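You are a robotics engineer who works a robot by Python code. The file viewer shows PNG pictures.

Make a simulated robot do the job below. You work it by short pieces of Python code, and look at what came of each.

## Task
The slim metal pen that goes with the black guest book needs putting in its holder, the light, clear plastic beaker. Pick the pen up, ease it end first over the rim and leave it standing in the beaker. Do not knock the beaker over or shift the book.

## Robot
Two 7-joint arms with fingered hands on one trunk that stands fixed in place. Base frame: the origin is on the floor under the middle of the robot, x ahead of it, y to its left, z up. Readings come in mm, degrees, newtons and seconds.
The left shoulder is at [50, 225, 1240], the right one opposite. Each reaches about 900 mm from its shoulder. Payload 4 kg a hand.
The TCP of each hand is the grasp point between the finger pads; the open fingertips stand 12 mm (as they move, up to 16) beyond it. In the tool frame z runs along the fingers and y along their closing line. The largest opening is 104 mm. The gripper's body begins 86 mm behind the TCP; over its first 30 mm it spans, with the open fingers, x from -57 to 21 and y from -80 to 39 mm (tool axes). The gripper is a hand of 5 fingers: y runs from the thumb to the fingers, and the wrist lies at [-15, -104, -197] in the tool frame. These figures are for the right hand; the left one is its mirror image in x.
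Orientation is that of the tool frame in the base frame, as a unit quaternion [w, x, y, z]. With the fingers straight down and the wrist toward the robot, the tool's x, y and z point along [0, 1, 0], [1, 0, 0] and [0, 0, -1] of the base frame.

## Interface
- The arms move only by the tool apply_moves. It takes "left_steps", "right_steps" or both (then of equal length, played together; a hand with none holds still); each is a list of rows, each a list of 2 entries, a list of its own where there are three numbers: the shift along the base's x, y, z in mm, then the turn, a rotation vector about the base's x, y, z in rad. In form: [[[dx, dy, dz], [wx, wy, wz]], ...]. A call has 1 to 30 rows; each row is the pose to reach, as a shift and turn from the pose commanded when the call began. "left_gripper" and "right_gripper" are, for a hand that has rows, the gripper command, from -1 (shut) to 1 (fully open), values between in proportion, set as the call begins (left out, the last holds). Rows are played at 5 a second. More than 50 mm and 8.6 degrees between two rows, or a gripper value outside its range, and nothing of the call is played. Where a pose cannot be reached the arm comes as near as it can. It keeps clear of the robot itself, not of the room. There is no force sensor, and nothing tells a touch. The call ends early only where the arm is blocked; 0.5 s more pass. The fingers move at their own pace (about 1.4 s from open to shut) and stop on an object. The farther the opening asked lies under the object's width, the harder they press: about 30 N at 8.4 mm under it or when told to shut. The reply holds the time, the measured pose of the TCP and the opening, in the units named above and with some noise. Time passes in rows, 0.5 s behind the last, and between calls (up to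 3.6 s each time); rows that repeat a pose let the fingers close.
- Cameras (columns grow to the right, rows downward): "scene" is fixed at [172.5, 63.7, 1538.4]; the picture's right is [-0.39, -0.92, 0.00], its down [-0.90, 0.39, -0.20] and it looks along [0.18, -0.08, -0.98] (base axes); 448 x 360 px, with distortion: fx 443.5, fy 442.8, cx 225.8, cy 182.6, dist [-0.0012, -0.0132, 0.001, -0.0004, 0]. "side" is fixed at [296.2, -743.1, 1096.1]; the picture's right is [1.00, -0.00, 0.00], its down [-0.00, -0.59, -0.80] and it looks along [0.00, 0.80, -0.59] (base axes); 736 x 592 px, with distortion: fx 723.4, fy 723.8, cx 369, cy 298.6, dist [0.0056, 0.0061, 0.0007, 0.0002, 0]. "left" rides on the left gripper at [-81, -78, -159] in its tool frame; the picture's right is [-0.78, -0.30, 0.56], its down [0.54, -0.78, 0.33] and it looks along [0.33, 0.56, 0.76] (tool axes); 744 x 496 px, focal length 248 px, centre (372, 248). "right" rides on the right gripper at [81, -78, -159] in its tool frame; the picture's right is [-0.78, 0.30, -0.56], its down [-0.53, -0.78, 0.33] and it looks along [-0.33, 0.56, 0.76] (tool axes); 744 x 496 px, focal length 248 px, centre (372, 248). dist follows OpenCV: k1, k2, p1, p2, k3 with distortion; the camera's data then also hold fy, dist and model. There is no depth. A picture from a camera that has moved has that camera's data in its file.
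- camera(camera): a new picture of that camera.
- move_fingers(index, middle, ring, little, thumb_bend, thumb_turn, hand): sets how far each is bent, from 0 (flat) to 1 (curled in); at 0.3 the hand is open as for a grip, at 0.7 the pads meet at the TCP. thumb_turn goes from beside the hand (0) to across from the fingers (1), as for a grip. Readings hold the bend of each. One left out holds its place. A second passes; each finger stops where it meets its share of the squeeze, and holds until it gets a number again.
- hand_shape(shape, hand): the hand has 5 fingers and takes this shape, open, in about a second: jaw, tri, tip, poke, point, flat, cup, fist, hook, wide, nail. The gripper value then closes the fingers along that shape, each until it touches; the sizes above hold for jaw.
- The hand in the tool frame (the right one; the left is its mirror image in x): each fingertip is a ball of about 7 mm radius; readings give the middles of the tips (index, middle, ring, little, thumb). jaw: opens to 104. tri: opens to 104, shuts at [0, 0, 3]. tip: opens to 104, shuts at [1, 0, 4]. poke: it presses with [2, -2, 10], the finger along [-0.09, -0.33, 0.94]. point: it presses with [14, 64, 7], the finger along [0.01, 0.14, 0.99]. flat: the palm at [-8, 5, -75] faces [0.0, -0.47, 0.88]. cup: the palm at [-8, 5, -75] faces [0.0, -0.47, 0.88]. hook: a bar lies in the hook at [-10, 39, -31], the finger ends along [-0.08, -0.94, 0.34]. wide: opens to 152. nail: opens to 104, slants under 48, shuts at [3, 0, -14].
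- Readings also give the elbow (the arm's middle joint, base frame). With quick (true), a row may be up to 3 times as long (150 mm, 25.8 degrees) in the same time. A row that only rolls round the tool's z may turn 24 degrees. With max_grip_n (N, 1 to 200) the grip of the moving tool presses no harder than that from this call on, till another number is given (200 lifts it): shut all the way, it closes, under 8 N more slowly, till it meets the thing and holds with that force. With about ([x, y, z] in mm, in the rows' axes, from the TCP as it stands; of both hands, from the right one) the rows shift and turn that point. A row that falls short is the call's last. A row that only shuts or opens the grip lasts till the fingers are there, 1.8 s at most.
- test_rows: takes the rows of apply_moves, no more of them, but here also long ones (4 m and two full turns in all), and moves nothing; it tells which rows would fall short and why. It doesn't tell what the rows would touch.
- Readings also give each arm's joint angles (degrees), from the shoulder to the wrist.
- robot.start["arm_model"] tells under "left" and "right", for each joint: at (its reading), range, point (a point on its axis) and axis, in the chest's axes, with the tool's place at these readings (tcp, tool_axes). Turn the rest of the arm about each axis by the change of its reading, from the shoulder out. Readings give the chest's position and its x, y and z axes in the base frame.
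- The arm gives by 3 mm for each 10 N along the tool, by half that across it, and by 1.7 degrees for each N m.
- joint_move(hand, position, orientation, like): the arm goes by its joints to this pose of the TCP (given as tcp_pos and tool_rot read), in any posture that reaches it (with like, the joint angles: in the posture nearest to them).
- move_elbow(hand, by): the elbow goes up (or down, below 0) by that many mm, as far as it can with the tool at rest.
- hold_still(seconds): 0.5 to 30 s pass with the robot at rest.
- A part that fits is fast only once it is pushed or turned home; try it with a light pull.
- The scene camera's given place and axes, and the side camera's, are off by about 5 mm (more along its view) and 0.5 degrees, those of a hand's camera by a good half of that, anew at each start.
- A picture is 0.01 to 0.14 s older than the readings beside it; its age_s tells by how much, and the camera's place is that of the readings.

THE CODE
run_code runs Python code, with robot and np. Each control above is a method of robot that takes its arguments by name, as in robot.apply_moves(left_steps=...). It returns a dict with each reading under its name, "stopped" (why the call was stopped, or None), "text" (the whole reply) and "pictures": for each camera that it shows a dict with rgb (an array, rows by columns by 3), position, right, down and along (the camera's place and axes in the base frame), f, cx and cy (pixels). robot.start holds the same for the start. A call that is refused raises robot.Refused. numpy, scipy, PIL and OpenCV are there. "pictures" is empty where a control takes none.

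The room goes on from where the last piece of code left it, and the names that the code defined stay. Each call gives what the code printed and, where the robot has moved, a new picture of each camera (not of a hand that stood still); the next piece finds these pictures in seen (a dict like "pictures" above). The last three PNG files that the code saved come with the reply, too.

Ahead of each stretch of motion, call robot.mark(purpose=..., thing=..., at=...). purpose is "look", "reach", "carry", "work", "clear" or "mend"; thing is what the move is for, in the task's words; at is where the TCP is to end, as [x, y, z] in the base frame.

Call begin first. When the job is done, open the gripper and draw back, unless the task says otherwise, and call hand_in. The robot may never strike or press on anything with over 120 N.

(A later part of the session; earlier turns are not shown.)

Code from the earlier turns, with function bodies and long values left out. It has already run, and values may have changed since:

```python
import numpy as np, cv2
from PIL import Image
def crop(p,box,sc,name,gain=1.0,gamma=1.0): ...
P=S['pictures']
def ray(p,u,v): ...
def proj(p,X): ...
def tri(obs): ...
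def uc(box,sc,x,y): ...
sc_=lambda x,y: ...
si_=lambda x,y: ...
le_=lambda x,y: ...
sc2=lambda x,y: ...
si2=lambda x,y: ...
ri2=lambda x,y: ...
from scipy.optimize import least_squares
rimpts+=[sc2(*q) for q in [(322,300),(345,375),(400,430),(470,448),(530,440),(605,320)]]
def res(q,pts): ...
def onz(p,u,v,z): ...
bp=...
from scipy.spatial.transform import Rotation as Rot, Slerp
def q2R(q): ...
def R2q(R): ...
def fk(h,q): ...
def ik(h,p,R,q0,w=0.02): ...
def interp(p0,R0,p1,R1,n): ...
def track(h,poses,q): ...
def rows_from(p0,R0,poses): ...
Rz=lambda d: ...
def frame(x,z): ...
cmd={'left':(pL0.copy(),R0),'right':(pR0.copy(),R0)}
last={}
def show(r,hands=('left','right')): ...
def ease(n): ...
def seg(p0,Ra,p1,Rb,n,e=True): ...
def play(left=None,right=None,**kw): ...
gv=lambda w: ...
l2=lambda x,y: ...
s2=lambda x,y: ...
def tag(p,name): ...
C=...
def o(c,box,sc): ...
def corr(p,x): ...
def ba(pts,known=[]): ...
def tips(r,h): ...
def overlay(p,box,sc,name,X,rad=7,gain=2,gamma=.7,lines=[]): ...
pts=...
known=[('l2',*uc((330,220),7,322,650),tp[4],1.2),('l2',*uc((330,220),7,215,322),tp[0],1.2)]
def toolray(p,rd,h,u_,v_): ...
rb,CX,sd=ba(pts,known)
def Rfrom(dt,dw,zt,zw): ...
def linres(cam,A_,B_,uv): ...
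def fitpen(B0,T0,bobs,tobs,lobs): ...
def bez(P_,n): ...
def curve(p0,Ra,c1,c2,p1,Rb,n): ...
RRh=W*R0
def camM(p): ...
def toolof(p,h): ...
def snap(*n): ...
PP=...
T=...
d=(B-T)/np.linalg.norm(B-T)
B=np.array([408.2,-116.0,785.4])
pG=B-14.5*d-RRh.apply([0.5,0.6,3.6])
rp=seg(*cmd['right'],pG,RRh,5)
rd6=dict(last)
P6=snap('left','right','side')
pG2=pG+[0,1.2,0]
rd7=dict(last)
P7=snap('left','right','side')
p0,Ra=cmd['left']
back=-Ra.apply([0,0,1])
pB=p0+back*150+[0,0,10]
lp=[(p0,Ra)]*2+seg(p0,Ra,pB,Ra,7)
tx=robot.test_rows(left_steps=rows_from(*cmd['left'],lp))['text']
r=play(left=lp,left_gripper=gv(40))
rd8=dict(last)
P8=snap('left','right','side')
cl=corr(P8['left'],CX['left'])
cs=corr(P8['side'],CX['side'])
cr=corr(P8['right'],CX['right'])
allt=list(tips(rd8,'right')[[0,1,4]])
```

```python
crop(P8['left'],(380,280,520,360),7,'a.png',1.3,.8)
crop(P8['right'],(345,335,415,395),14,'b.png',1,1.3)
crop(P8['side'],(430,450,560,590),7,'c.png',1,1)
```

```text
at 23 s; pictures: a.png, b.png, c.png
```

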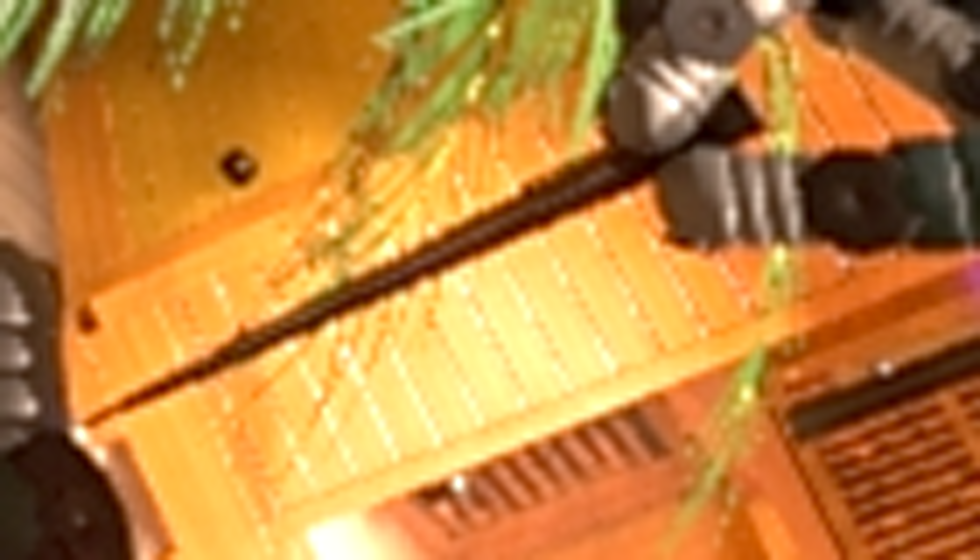

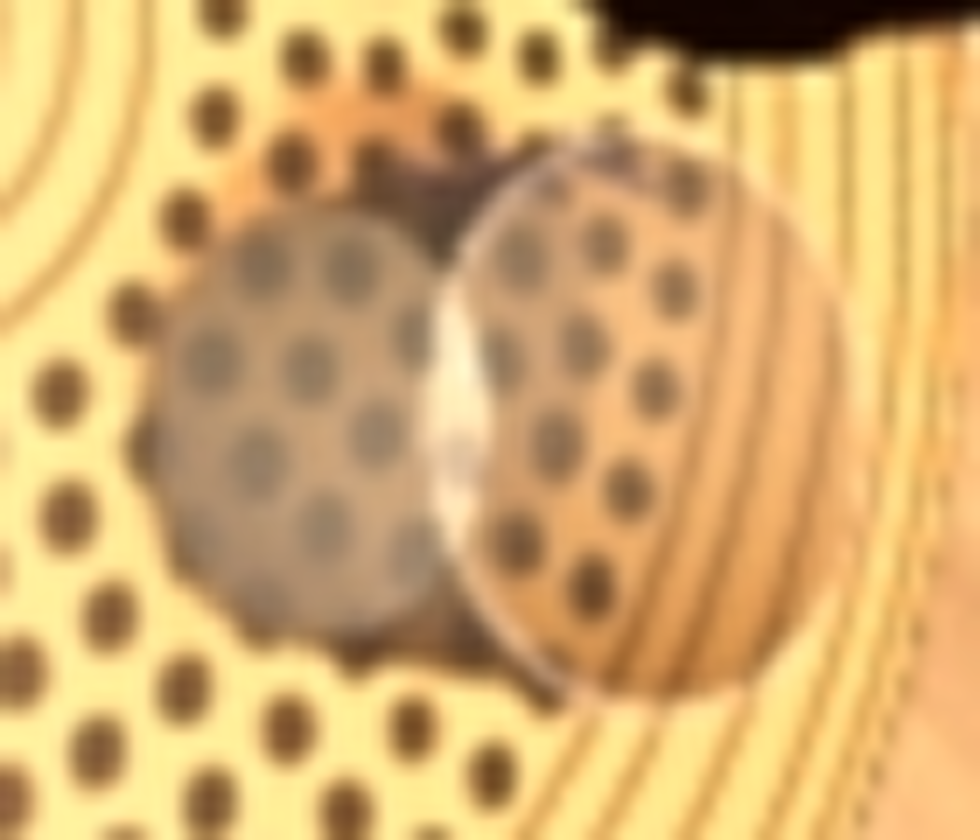

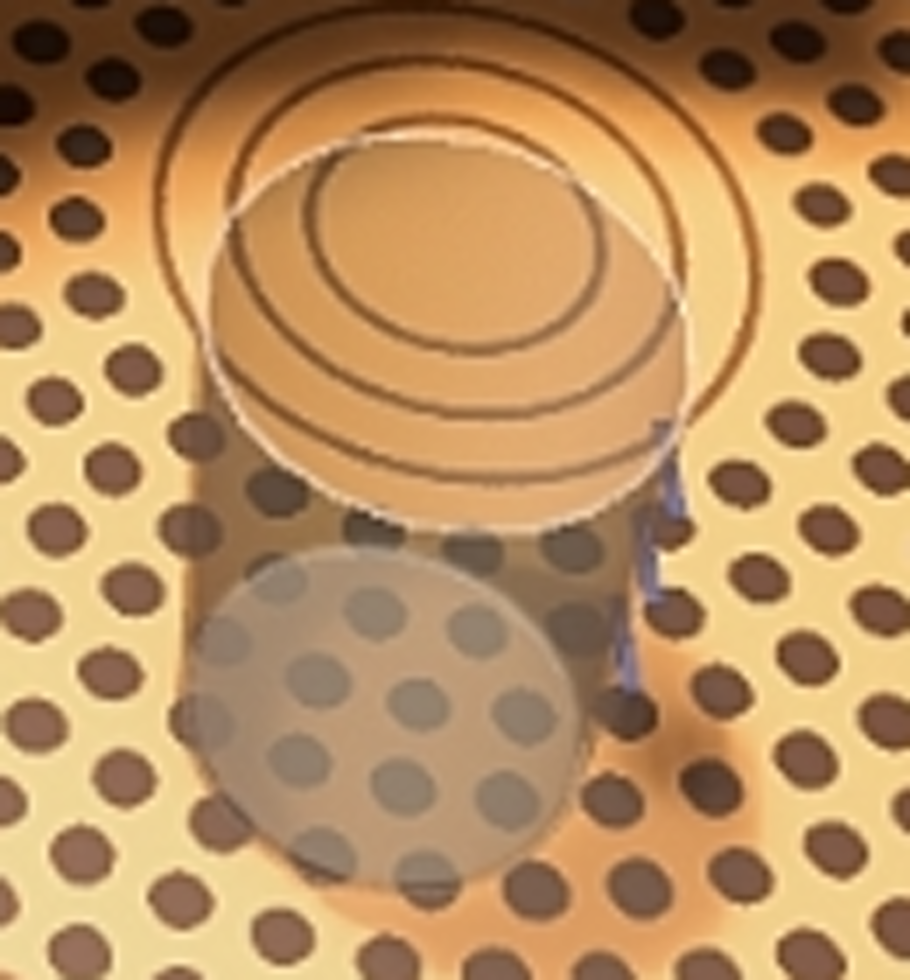

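```python
C['r8']=tag(P8['right'],'right');r8=o('r8',(345,335),14)
pts[13][0].append(r8(323,416));pts[14][0].append(r8(643,421));pts[15][0].append(('r8',*uc((280,230),6,325,638)))
rb,CX,sd=ba(pts,known);print({k:v.round(2) for k,v in CX.items()},np.sqrt(np.mean(rb.fun**2)));print(rb.x[25:].reshape(-1,3)[13:16].round(1))
cl=corr(P8['left'],CX['left']);cs=corr(P8['side'],CX['side']);cr=corr(P8['right'],CX['right'])
CC={k:corr(p,CX[p['name']]) for k,p in C.items()}
def fixp(L_): return [(corr(p,CX['side' if p is P['side'] else 'scene' if p is P['scene'] else 'right']),u_,v_) for p,u_,v_ in L_]
rp_=fixp(rimpts)+[(cr,*uc((345,335),14,*q)) for q in [(425,420),(450,265),(520,172),(620,138),(750,185),(840,330),(858,450),(810,630),(660,704),(550,680),(465,575)]]
r=least_squares(res,[419,-300,537,32],args=(rp_,));RIM=r.x;print(RIM,r.fun.round(1))
bp_=fixp(bp)+[(cr,*uc((345,335),14,*q)) for q in [(152,420),(200,265),(320,205),(430,260),(492,410),(440,580),(330,630),(210,570)]]
r=least_squares(res,[419,-300,451,29],args=(bp_,));BOT=r.x;print(BOT,r.fun.round(1))
B,T,e=fitpen(B,T,[(cl,*uc((380,280),7,748,104)),(cs,*uc((420,120),6,374,331))],[(cs,*uc((420,120),6,272,965)),(cl,*uc((380,280),7,78,426)),(cr,*uc((280,230),6,200,521))],[(cr,*uc((280,230),6,400,435))])
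RRm=q2R(rd8['right_tool_rot']);pRm=np.array(rd8['right_tcp_pos'])
BtR=RRm.inv().apply(B-pRm);TtR=RRm.inv().apply(T-pRm);dR=(BtR-TtR)/np.linalg.norm(BtR-TtR)
print(B,T,e,BtR,TtR,dR)
```

```text
{'scene': array([-0.92,  1.64,  0.45, -0.06, -0.04, -0.16]), 'side': array([ 2.16, -1.04,  0.36,  0.08,  0.07, -0.52]), 'left': array([ 1.77,  0.09, -0.96, -0.26, -0.18, -0.12]), 'right': array([-0.01,  1.2 , -0.14, -0.14, -0.04,  0.  ])} 0.46490699459591495
[[ 420.3 -299.9  451.7]
 [ 420.5 -299.   537.8]
 [ 443.2 -211.1  450.9]]
[ 420.55569491 -298.85323161  538.85383453   32.81391592] [ 0.7  0.7  0.3  0.9 -0.   0.2 -0.1  0.2  0.3  0.2  0.   0.3  0.9 -1.2
 -1.2 -0.7 -0.1 -1.6 -0.9 -1.1  0.4  1.3  0.1  0.5  0.5  1.4  0.3 -0.1
  0.7  0.6 -0.3 -0.7 -0.9 -0.4  0.7 -1.2 -0.3 -0.6]
[ 420.64121499 -299.67633452  452.61829312   28.82499009] [ 0.2 -0.1 -0.4 -0.3 -0.8 -0.2 -0.3 -0.1 -0.1  1.2  0.4  0.9  1.1  1.1
  0.5 -0.6  0.9 -0.9 -0.8 -0.6 -0.1  0.9  2.2  2.3 -1.7 -0.4 -0.1 -0.3
  0.4  0.3 -1.7 -2.9]
[ 407.11731655 -115.93714812  783.71833015] [ 402.87968593 -109.72850666  655.96877119] [-0.4  0.  -0.5 -0.2 -0.1  0.1  0.3 -0.1 -1.2 -0.7  0.8  0.3] [ 0.08012962  0.43176324 -9.93783395] [ -2.94312168  -3.98901908 117.92056896] [ 0.02362459  0.03454532 -0.99912387]
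at 23 s; pictures: none, as the robot has not moved
```

```python
th=np.radians(24);dW=np.array([0,np.sin(th),np.cos(th)])
RF=Rfrom(dR,dW,[0,1,0],[1,0,0])
cen=np.array([420.5,-299.3])
tipA=np.array([cen[0],cen[1]+1,556.])
p0,Ra=cmd['right'];tip0=p0+Ra.apply(TtR)
tp_=curve(tip0,Ra,tip0+[5,-70,-5],tipA+[0,25,55],tipA,RF,12)
rp=[(p-R.apply(TtR),R) for p,R in tp_]
tipF=np.array([cen[0],cen[1]-16.5,453.5])
print([p.round() for p,R in tp_],rp[-1][0],tipF-RF.apply(TtR))
tx=robot.test_rows(right_steps=rows_from(*cmd['right'],rp+seg(*rp[-1],tipF-RF.apply(TtR),RF,4)))['text'];print(tx)
assert tx.startswith('every row')
robot.mark(purpose='carry',thing='pen',at=[float(v) for v in tipF-RF.apply(TtR)])
r=play(right=rp);show(r,['right']);rd9=dict(last)
def circ(c,z,rad): a=np.linspace(0,2*np.pi,60);return np.c_[c[0]+rad*np.cos(a),c[1]+rad*np.sin(a),np.full(60,z)]
def view(rd,sbox=(410,300,570,592),rbox=(270,240,420,390)):
    global cl,cs,cr,PP,B,T
    PP=snap('left','right','side')
    cl=corr(PP['left'],CX['left']);cs=corr(PP['side'],CX['side']);cr=corr(PP['right'],CX['right'])
    Rm=q2R(rd['right_tool_rot']);pm=np.array(rd['right_tcp_pos']);B=pm+Rm.apply(BtR);T=pm+Rm.apply(TtR);print('B,T',B.round(1),T.round(1))
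    ln=[[B,T],circ(cen,538.8,32.8),circ(cen,452.6,28.8)];at=list(tips(rd,'right')[[0,1,4]])
    overlay(cs,sbox,4,'a.png',at,lines=ln,gain=1,gamma=.9)
    overlay(cr,rbox,6,'b.png',at,lines=ln,gain=1,gamma=1)
view(rd9)
```

```text
[array([ 404., -120.,  656.]), array([ 405., -136.,  653.]), array([ 407., -154.,  649.]), array([ 409., -175.,  643.]), array([ 411., -198.,  635.]), array([ 414., -221.,  625.]), array([ 416., -242.,  613.]), array([ 418., -260.,  601.]), array([ 419., -275.,  588.]), array([ 420., -286.,  575.]), array([ 420., -294.,  564.]), array([ 420., -298.,  556.])] [ 420.4117696  -250.15364959  663.75785808] [ 420.4117696  -267.65364959  561.25785808]
every row is in reach
right fingertips at the last pose, as now bent (base frame): [[426.0, -262.0, 554.0], [429.0, -278.0, 561.0], [413.0, -267.0, 629.0], [412.0, -276.0, 638.0], [411.0, -269.0, 558.0]]
t 26.2 stopped None
  right tcp_pos [420.6, -250.4, 661.6]
  right tool_rot [0.152, 0.691, 0.695, -0.126]
  right gripper_width 1.3
  right shape tri
  right bend [0.7, 0.69, 1.0, 1.0, 0.68, 1.0]
  right fingertips [[9.1, 4.8, 3.8], [-9.5, 7.3, 4.2], [-24.7, -4.9, -63.9], [-36.9, -5.9, -68.7], [0.3, -10.2, 3.0]]
  right joint angles [-9.5, 17.7, -23.5, 99.0, -27.3, -58.3, 30.9]
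  right elbow [12.1, -323.1, 905.8]
B,T [ 420.7 -246.5  670.7] [ 421.  -298.6  553.9]
at 26 s; pictures: scene, right, side, a.png, b.png
```

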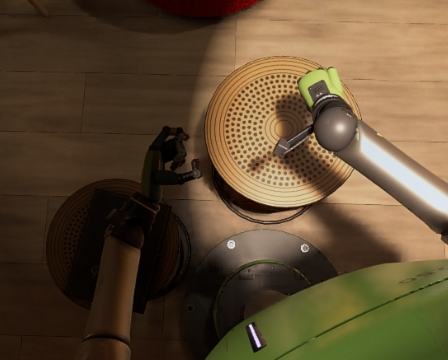

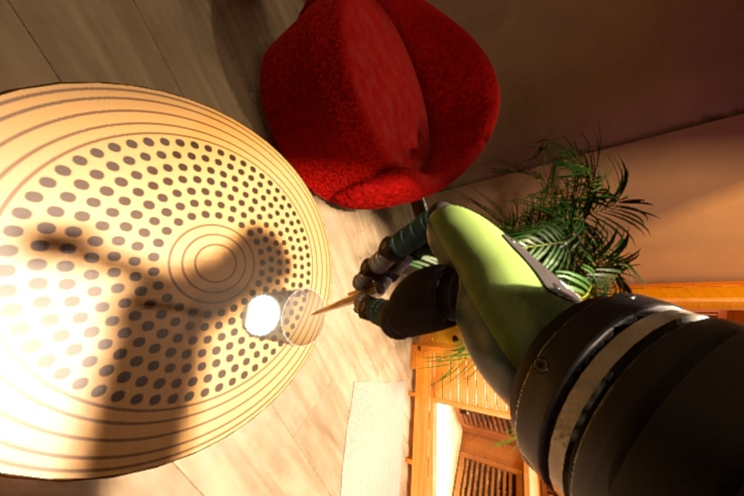

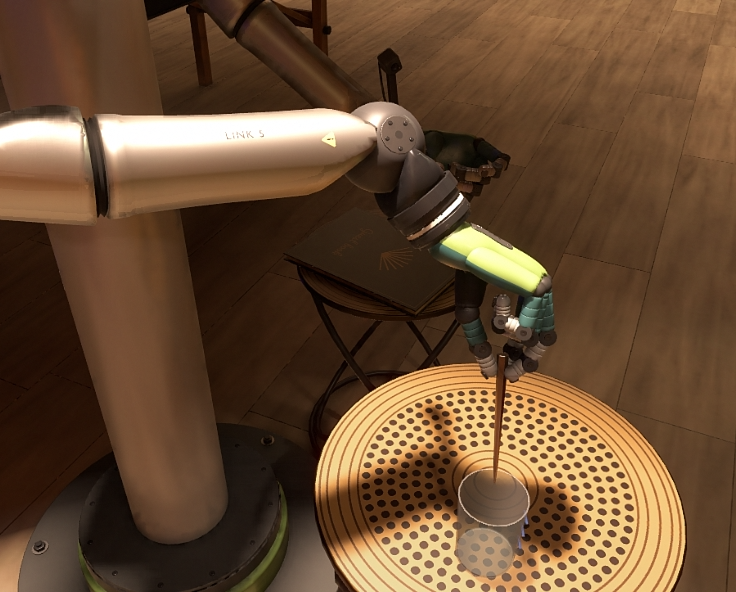

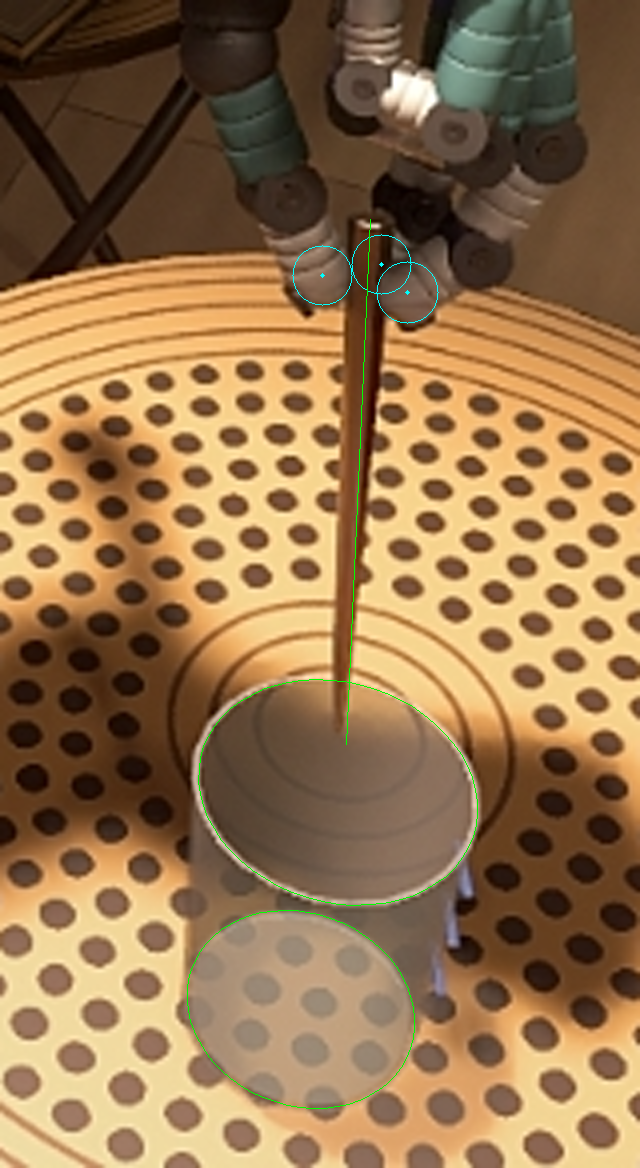

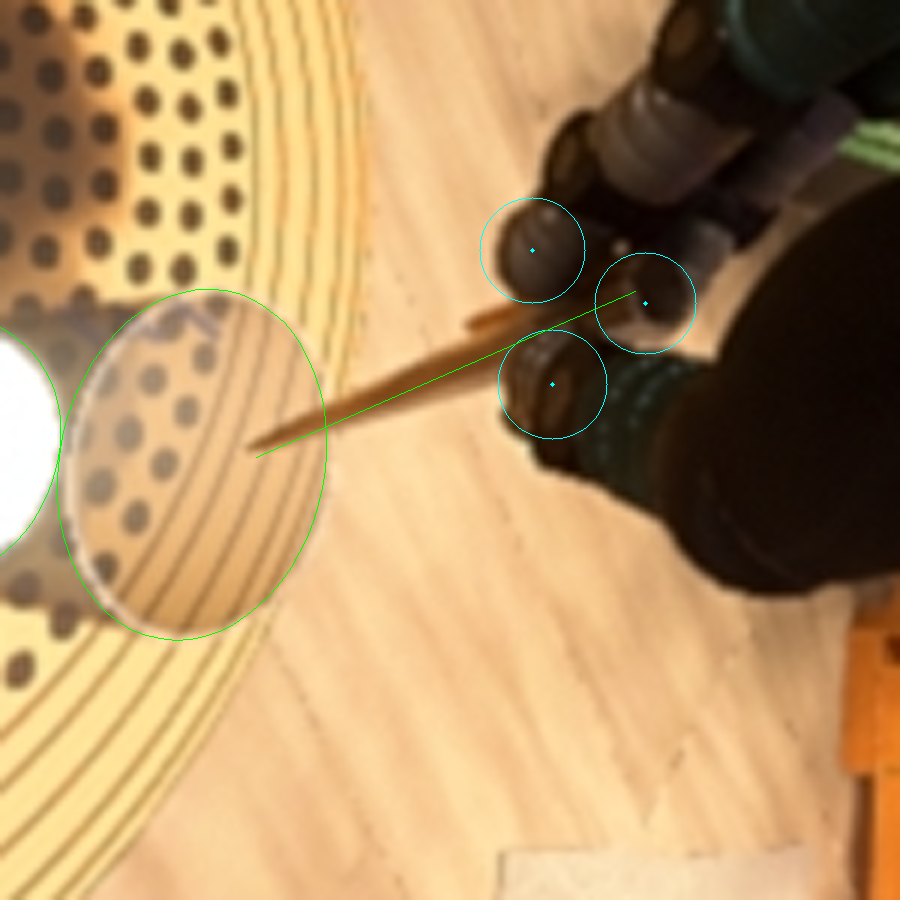

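```python
B,T,e=fitpen(B,T,[(cs,*uc((410,300),4,370,218)),(cr,*uc((270,240),6,640,291))],[(cs,*uc((410,300),4,340,736)),(cr,*uc((270,240),6,246,450))],[])
print(B,T,e,np.degrees(np.arctan2((B-T)[1],(B-T)[2])))
tipF=np.array([cen[0],cen[1]-17.5,455.5])
# offsets from the commanded pose, so that the seen tip goes to tipF
p0,Ra=cmd['right'];dv=tipF-T;print(dv)
dd=(B-T)/np.linalg.norm(B-T);print('shaft at rim',(tipF+dd*(538.8-tipF[2])/dd[2])[:2]-cen)
ts=[.12,.28,.45,.61,.75,.86,.94,1.0]
rp=[(p0+dv*np.array([min(1,1.3*t),min(1,1.3*t),t]),Ra) for t in ts]
r=play(right=rp);show(r,['right']);rd10=dict(last)
RRm=q2R(rd9['right_tool_rot']);pRm=np.array(rd9['right_tcp_pos'])
BtR=RRm.inv().apply(B-pRm);TtR=RRm.inv().apply(T-pRm)
view(rd10,(430,400,560,592),(270,240,420,390))
crop(PP['side'],(440,420,550,590),7,'c.png',1,.9)
```

```text
[ 420.66137993 -246.57099847  671.41575973] [ 420.53513854 -295.85970199  553.2545631 ] [-0.3  0.1 -0.2  0.   0.1  0.5  0.  -0.4  0.5] 22.6425322336624
[-3.51385425e-02 -2.09402980e+01 -9.77545631e+01]
shaft at rim [ 0.08899629 17.24701612]
t 28.0 stopped None
  right tcp_pos [420.5, -271.3, 566.7]
  right tool_rot [0.152, 0.69, 0.696, -0.126]
  right gripper_width 1.0
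  right shape tri
  right bend [0.7, 0.69, 1.0, 1.0, 0.68, 1.0]
  right fingertips [[9.1, 4.8, 3.8], [-7.3, 7.9, 4.8], [-24.7, -4.9, -63.9], [-36.9, -5.9, -68.7], [0.3, -10.2, 3.0]]
  right joint angles [-6.4, 15.1, -23.2, 78.1, -35.0, -42.9, 41.0]
  right elbow [32.7, -307.8, 901.2]
B,T [ 420.6 -267.5  576.5] [ 420.5 -316.8  458.4]
at 28 s; pictures: scene, right, side, a.png, b.png, c.png
```

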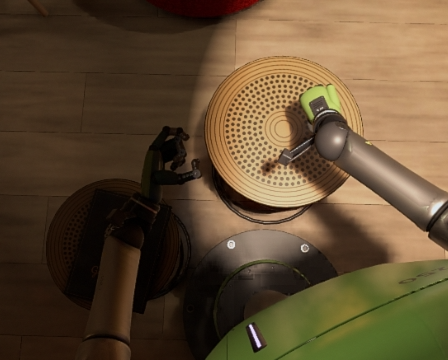

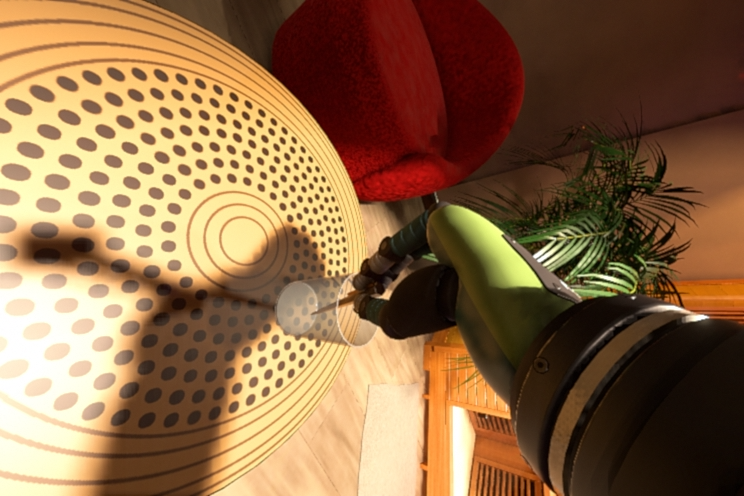

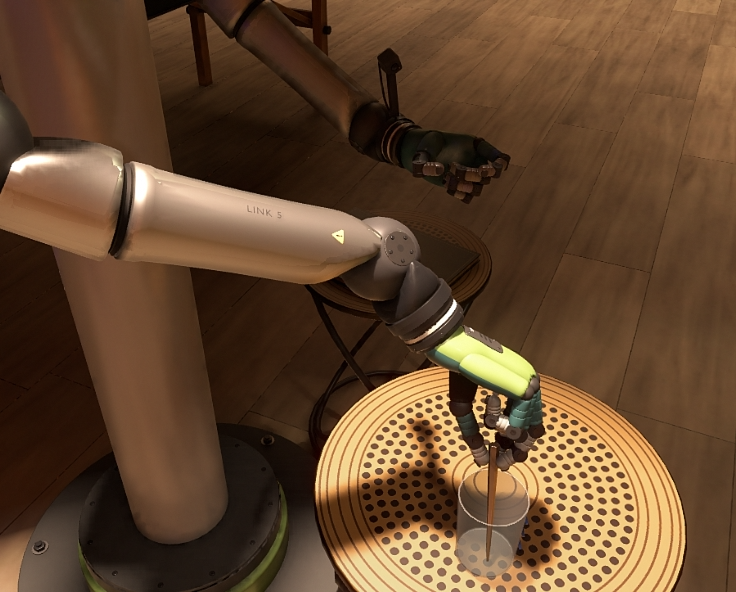

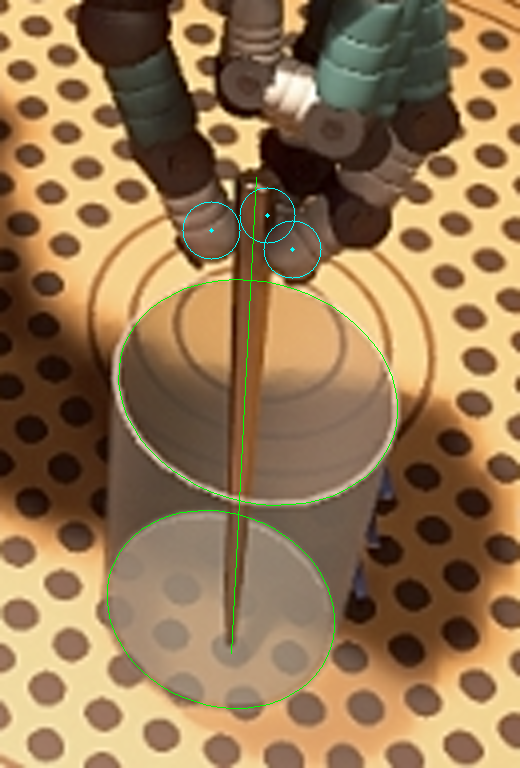

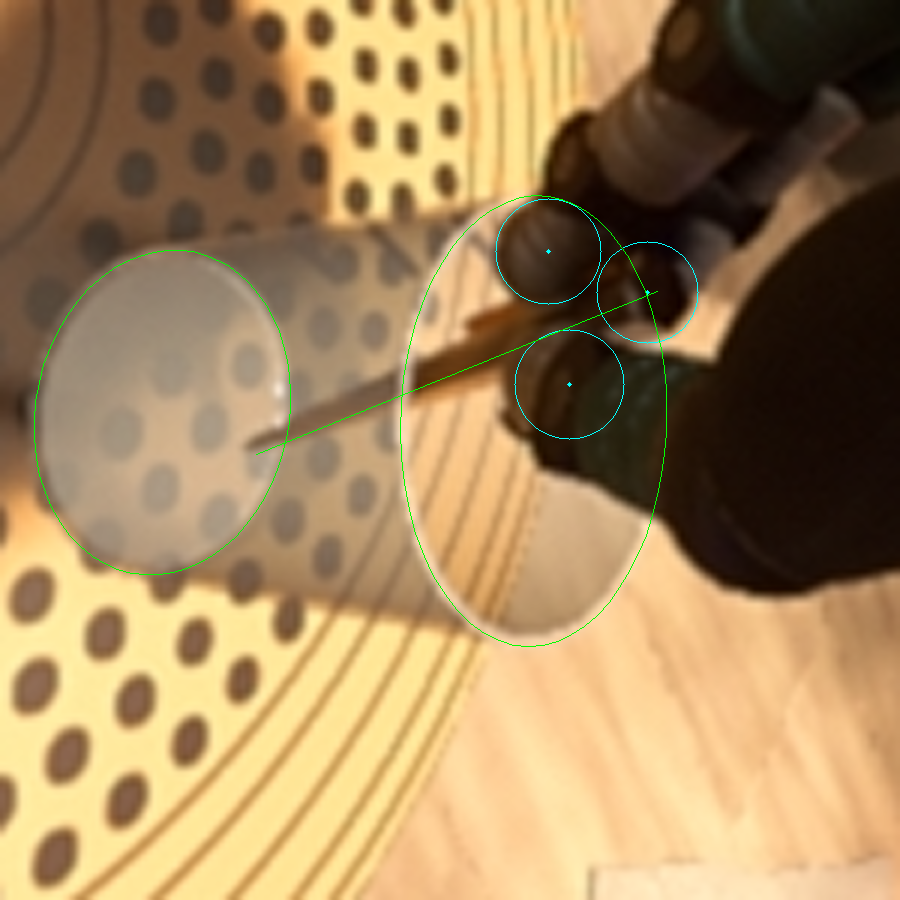

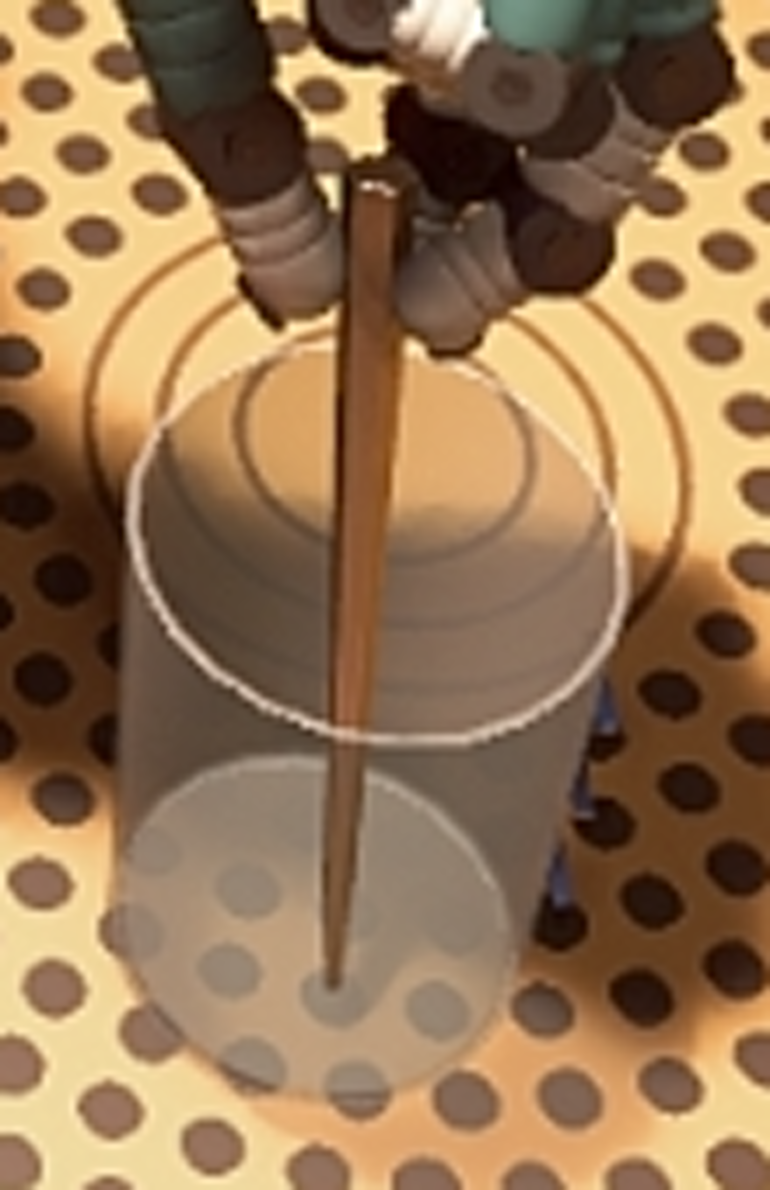

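```python
B,T,e=fitpen(B,T,[(cs,*uc((440,420),7,377,172)),(cr,*uc((270,240),6,640,291))],[(cs,*uc((440,420),7,333,993)),(cr,*uc((270,240),6,246,448))],[])
dd=(B-T)/np.linalg.norm(B-T)
print(B,T,e,np.degrees(np.arctan2(dd[1],dd[2])),'shaft',(T+dd*(538.8-T[2])/dd[2])[:2]-cen)
tipF=np.array([cen[0],cen[1]-17.0,452.8]);want=21.0
ang=np.arctan2(want+17.0,538.8-452.8)-np.arctan2(dd[1],dd[2]);print(np.degrees(ang),tipF-T)
p0,Ra=cmd['right'];Wt=Rot.from_euler('x',-ang)
p1=tipF+Wt.apply(p0-T);R1=Wt*Ra;print(p1-p0)
assert np.linalg.norm(p1-p0)<12
r=play(right=seg(p0,Ra,p1,R1,3,False));show(r,['right']);rd11=dict(last)
view(rd11,(430,400,560,592),(270,240,420,390))
crop(PP['side'],(440,420,550,590),7,'c.png',1,.9)
```

```text
[ 420.1819323  -266.2954597   575.05430025] [ 420.63842759 -314.6512338   457.0934172 ] [-0.7 -0.5 -0.1  0.3 -0.3  0.1  0.4 -0.3 -0.1] 22.29022437041162 shaft [-0.17776765 18.1427937 ]
1.5485158127601186 [-0.13842759 -1.6487662  -4.2934172 ]
[-0.13842759  1.27844293 -5.51025735]
t 28.9 stopped None
  right tcp_pos [420.1, -268.5, 561.1]
  right tool_rot [0.158, 0.688, 0.695, -0.136]
  right gripper_width 1.0
  right shape tri
  right bend [0.7, 0.69, 1.0, 1.0, 0.68, 1.0]
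  right fingertips [[9.1, 4.8, 3.8], [-7.3, 7.9, 4.8], [-24.7, -4.9, -63.9], [-36.9, -5.9, -68.7], [0.3, -10.2, 3.0]]
  right joint angles [-5.8, 14.0, -23.3, 76.1, -37.4, -42.9, 41.9]
  right elbow [34.6, -302.5, 897.3]
B,T [ 420.2 -264.4  570.8] [ 419.5 -316.5  453.8]
at 29 s; pictures: scene, right, side, a.png, b.png, c.png
```

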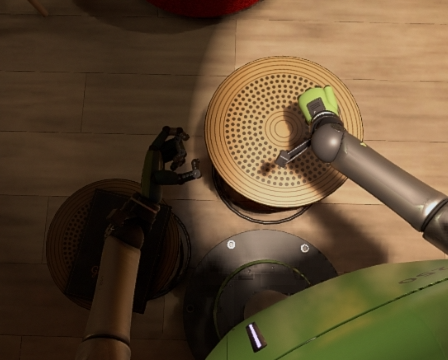

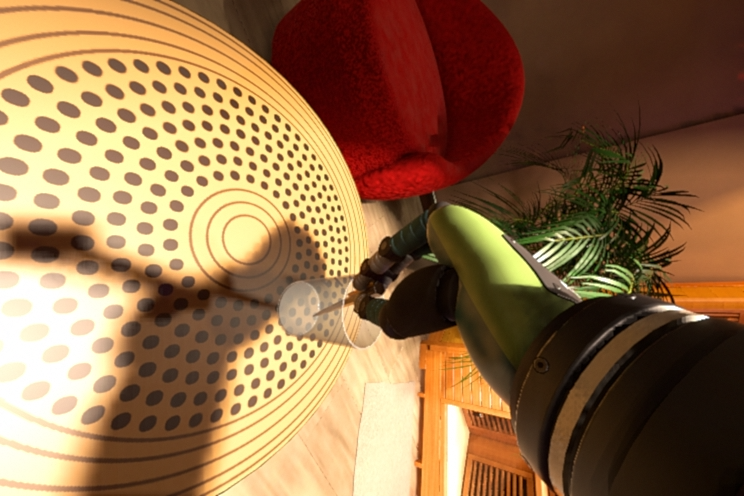

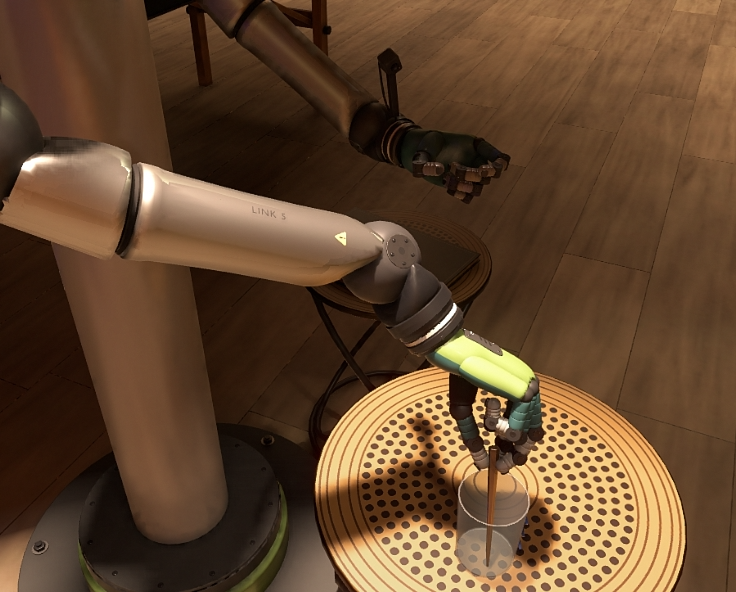

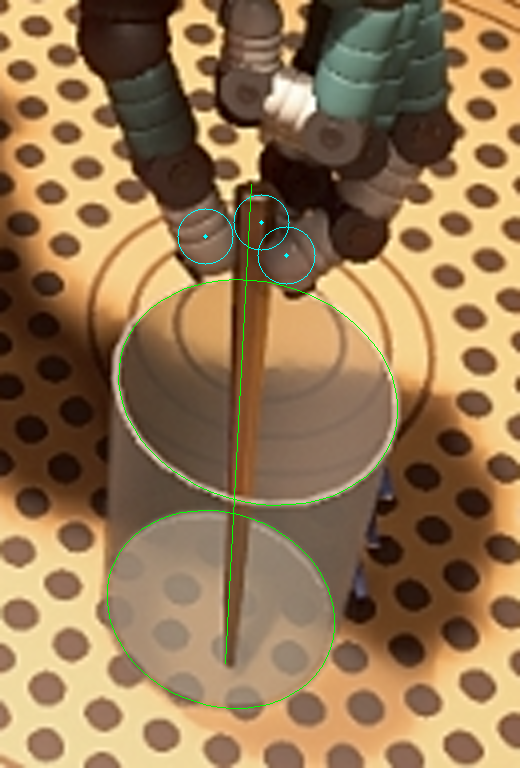

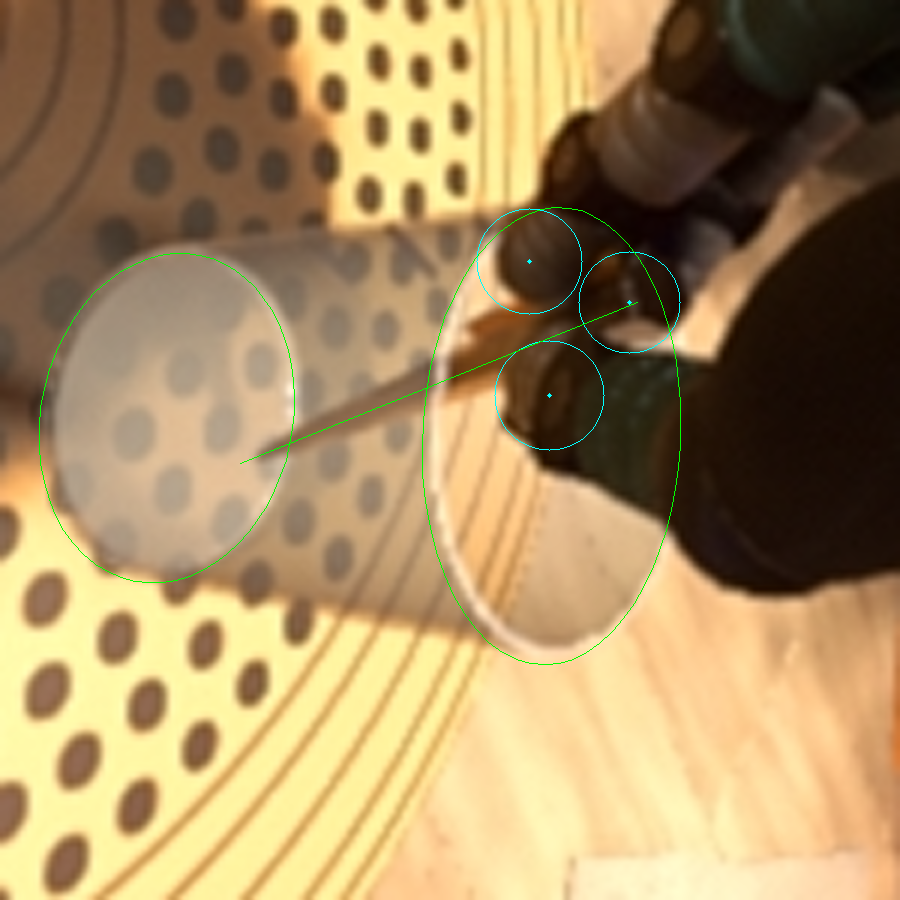

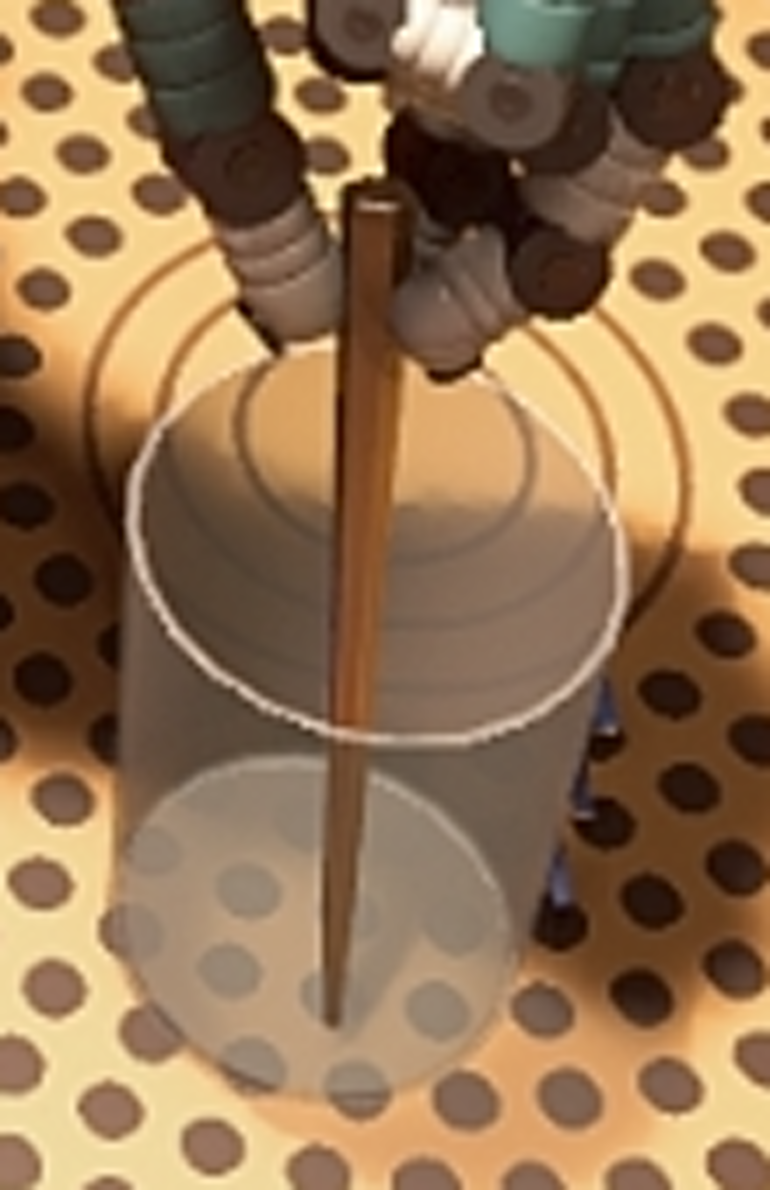

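```python
p0,Ra=cmd['right'];ax=-Ra.apply([0,0,1])
pE=p0+ax*40+[0,10,95]
rp=[(p0,Ra)]*3+[(p0+ax*s,Ra) for s in (4,12,24,40)]+[(p0+ax*40+(pE-p0-ax*40)*t,Ra) for t in (.25,.55,.82,1)]
tx=robot.test_rows(right_steps=rows_from(*cmd['right'],rp))['text'];print(tx)
assert tx.startswith('every row')
robot.mark(purpose='clear',thing='pen',at=[float(v) for v in pE])
r=play(right=rp,right_gripper=gv(40));show(r,['right']);rd12=dict(last)
view(rd12,(430,400,560,592),(200,240,400,400))
crop(PP['side'],(440,420,550,590),7,'c.png',1,.9)
```

```text
every row is in reach
right fingertips at the last pose, as now bent (base frame): [[424.0, -238.0, 685.0], [427.0, -253.0, 691.0], [412.0, -240.0, 760.0], [411.0, -249.0, 769.0], [409.0, -245.0, 688.0]]
t 32.8 stopped None
  right tcp_pos [417.6, -244.8, 690.9]
  right tool_rot [0.158, 0.688, 0.695, -0.136]
  right gripper_width 38.3
  right shape tri
  right bend [0.55, 0.54, 0.95, 0.96, 0.56, 1.0]
  right fingertips [[7.9, 27.6, 3.7], [-8.6, 26.9, 3.7], [-24.7, -7.2, -56.1], [-36.0, -8.3, -61.5], [-0.9, -28.2, 2.1]]
  right joint angles [-9.8, 17.6, -23.8, 104.1, -27.2, -63.3, 28.1]
  right elbow [11.4, -324.3, 904.6]
B,T [ 417.7 -240.7  700.6] [ 417.  -292.8  583.6]
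at 33 s; pictures: scene, right, side, a.png, b.png, c.png
```

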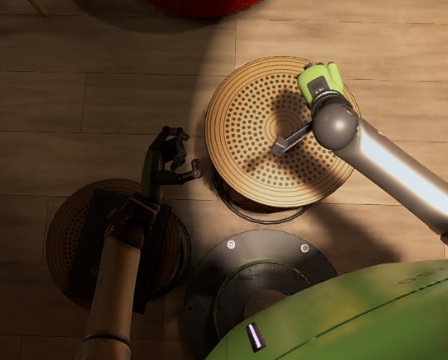

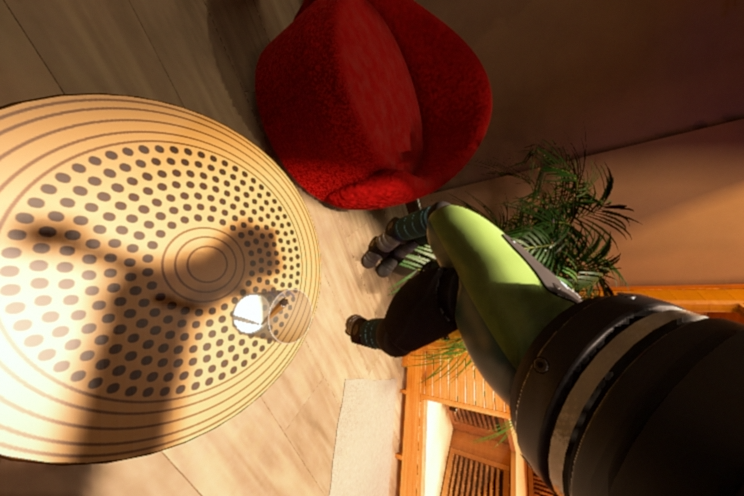

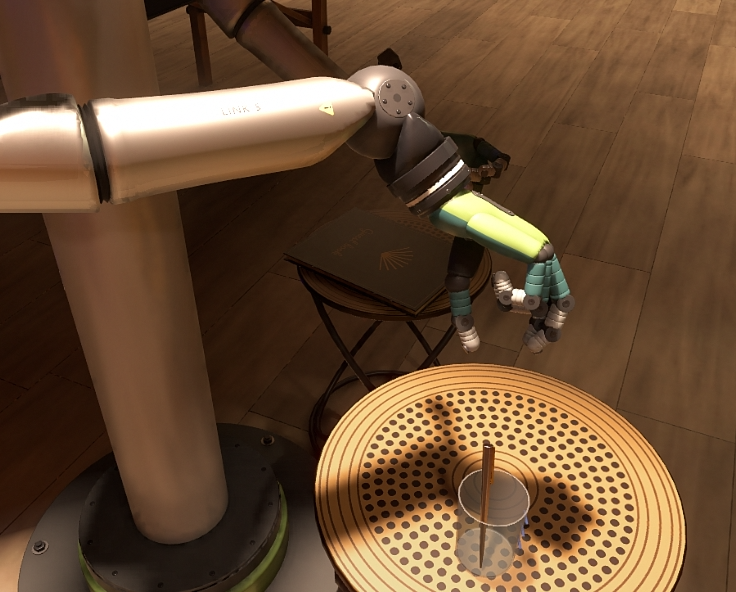

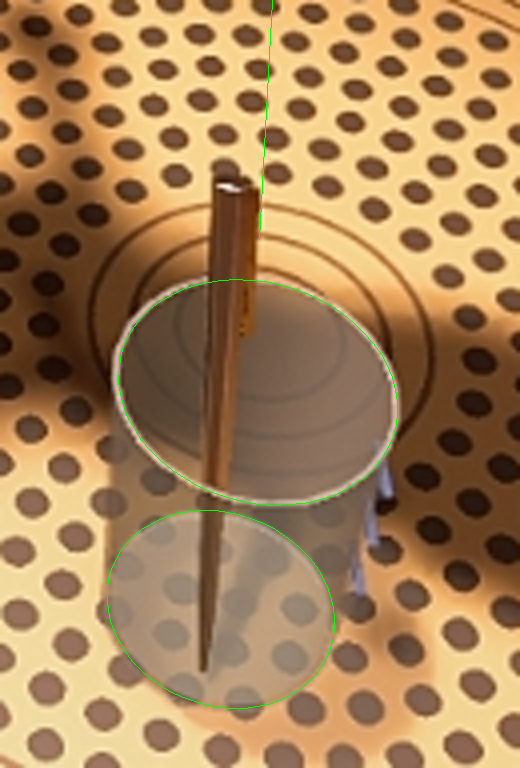

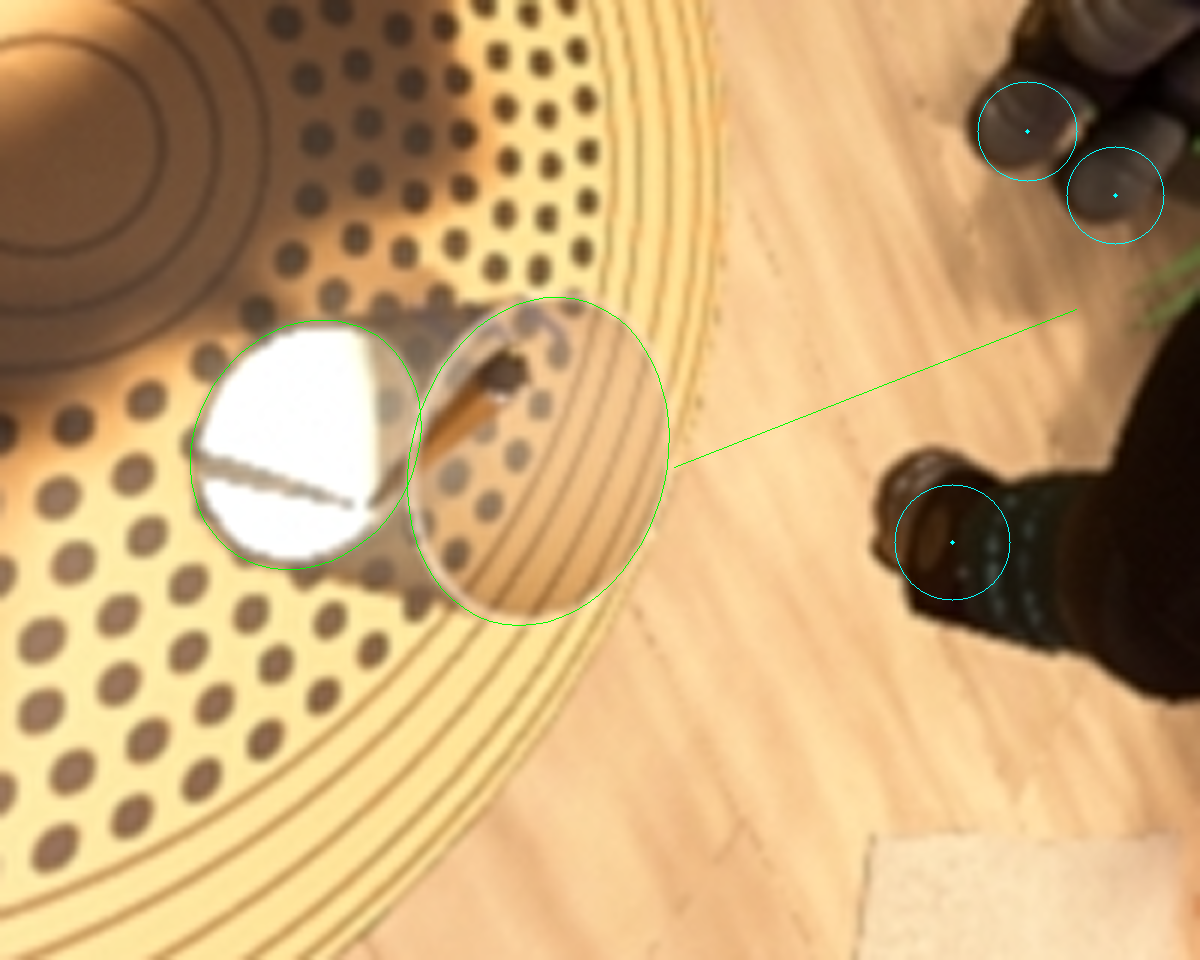

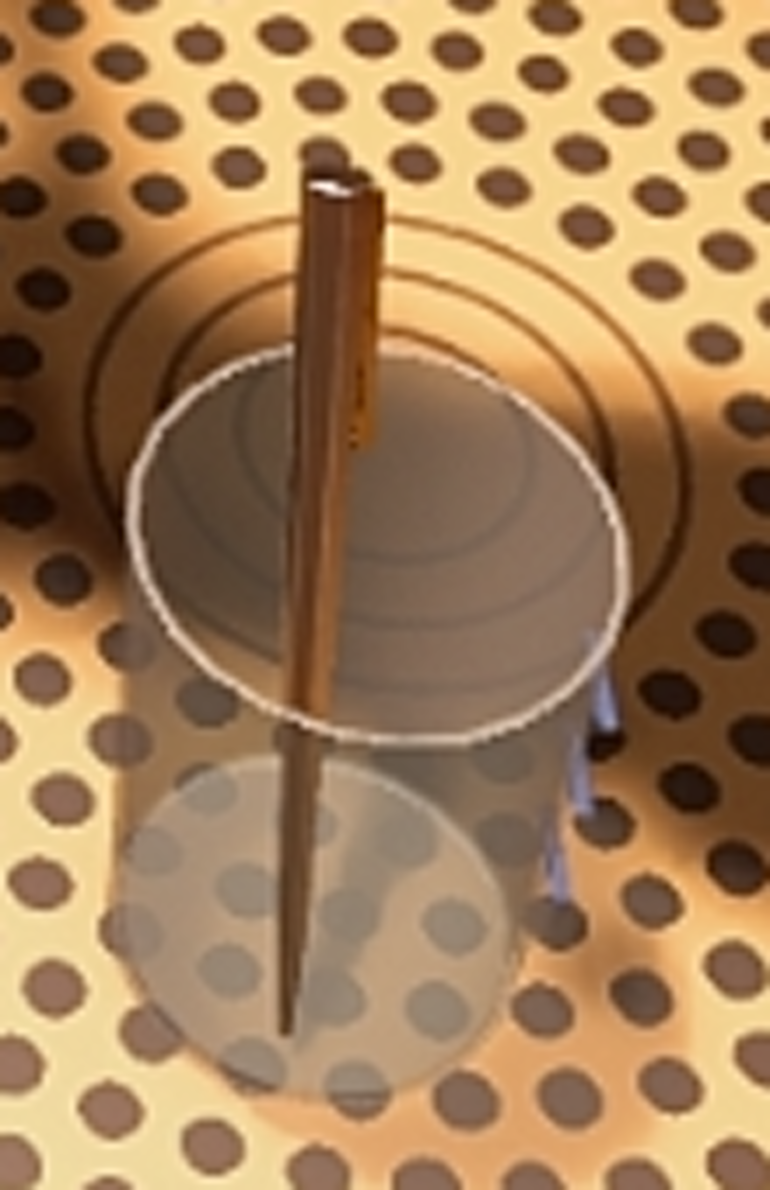

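```python
robot.hold_still(seconds=1.5)
Q=snap('side','scene')
a=np.hstack([PP['side']['rgb'][420:590,440:550],Q['side']['rgb'][420:590,440:550]])
Image.fromarray(cv2.resize(a,None,fx=5,fy=5,interpolation=cv2.INTER_CUBIC)).save('a.png')
b=np.vstack([P['side']['rgb'][200:325,275:500],Q['side']['rgb'][200:325,275:500]]).astype(float)/255
Image.fromarray(cv2.resize((np.clip(b*2,0,1)**.7*255).astype(np.uint8),None,fx=4,fy=4,interpolation=cv2.INTER_CUBIC)).save('b.png')
```

```text
at 34 s; pictures: scene, side, a.png, b.png
```

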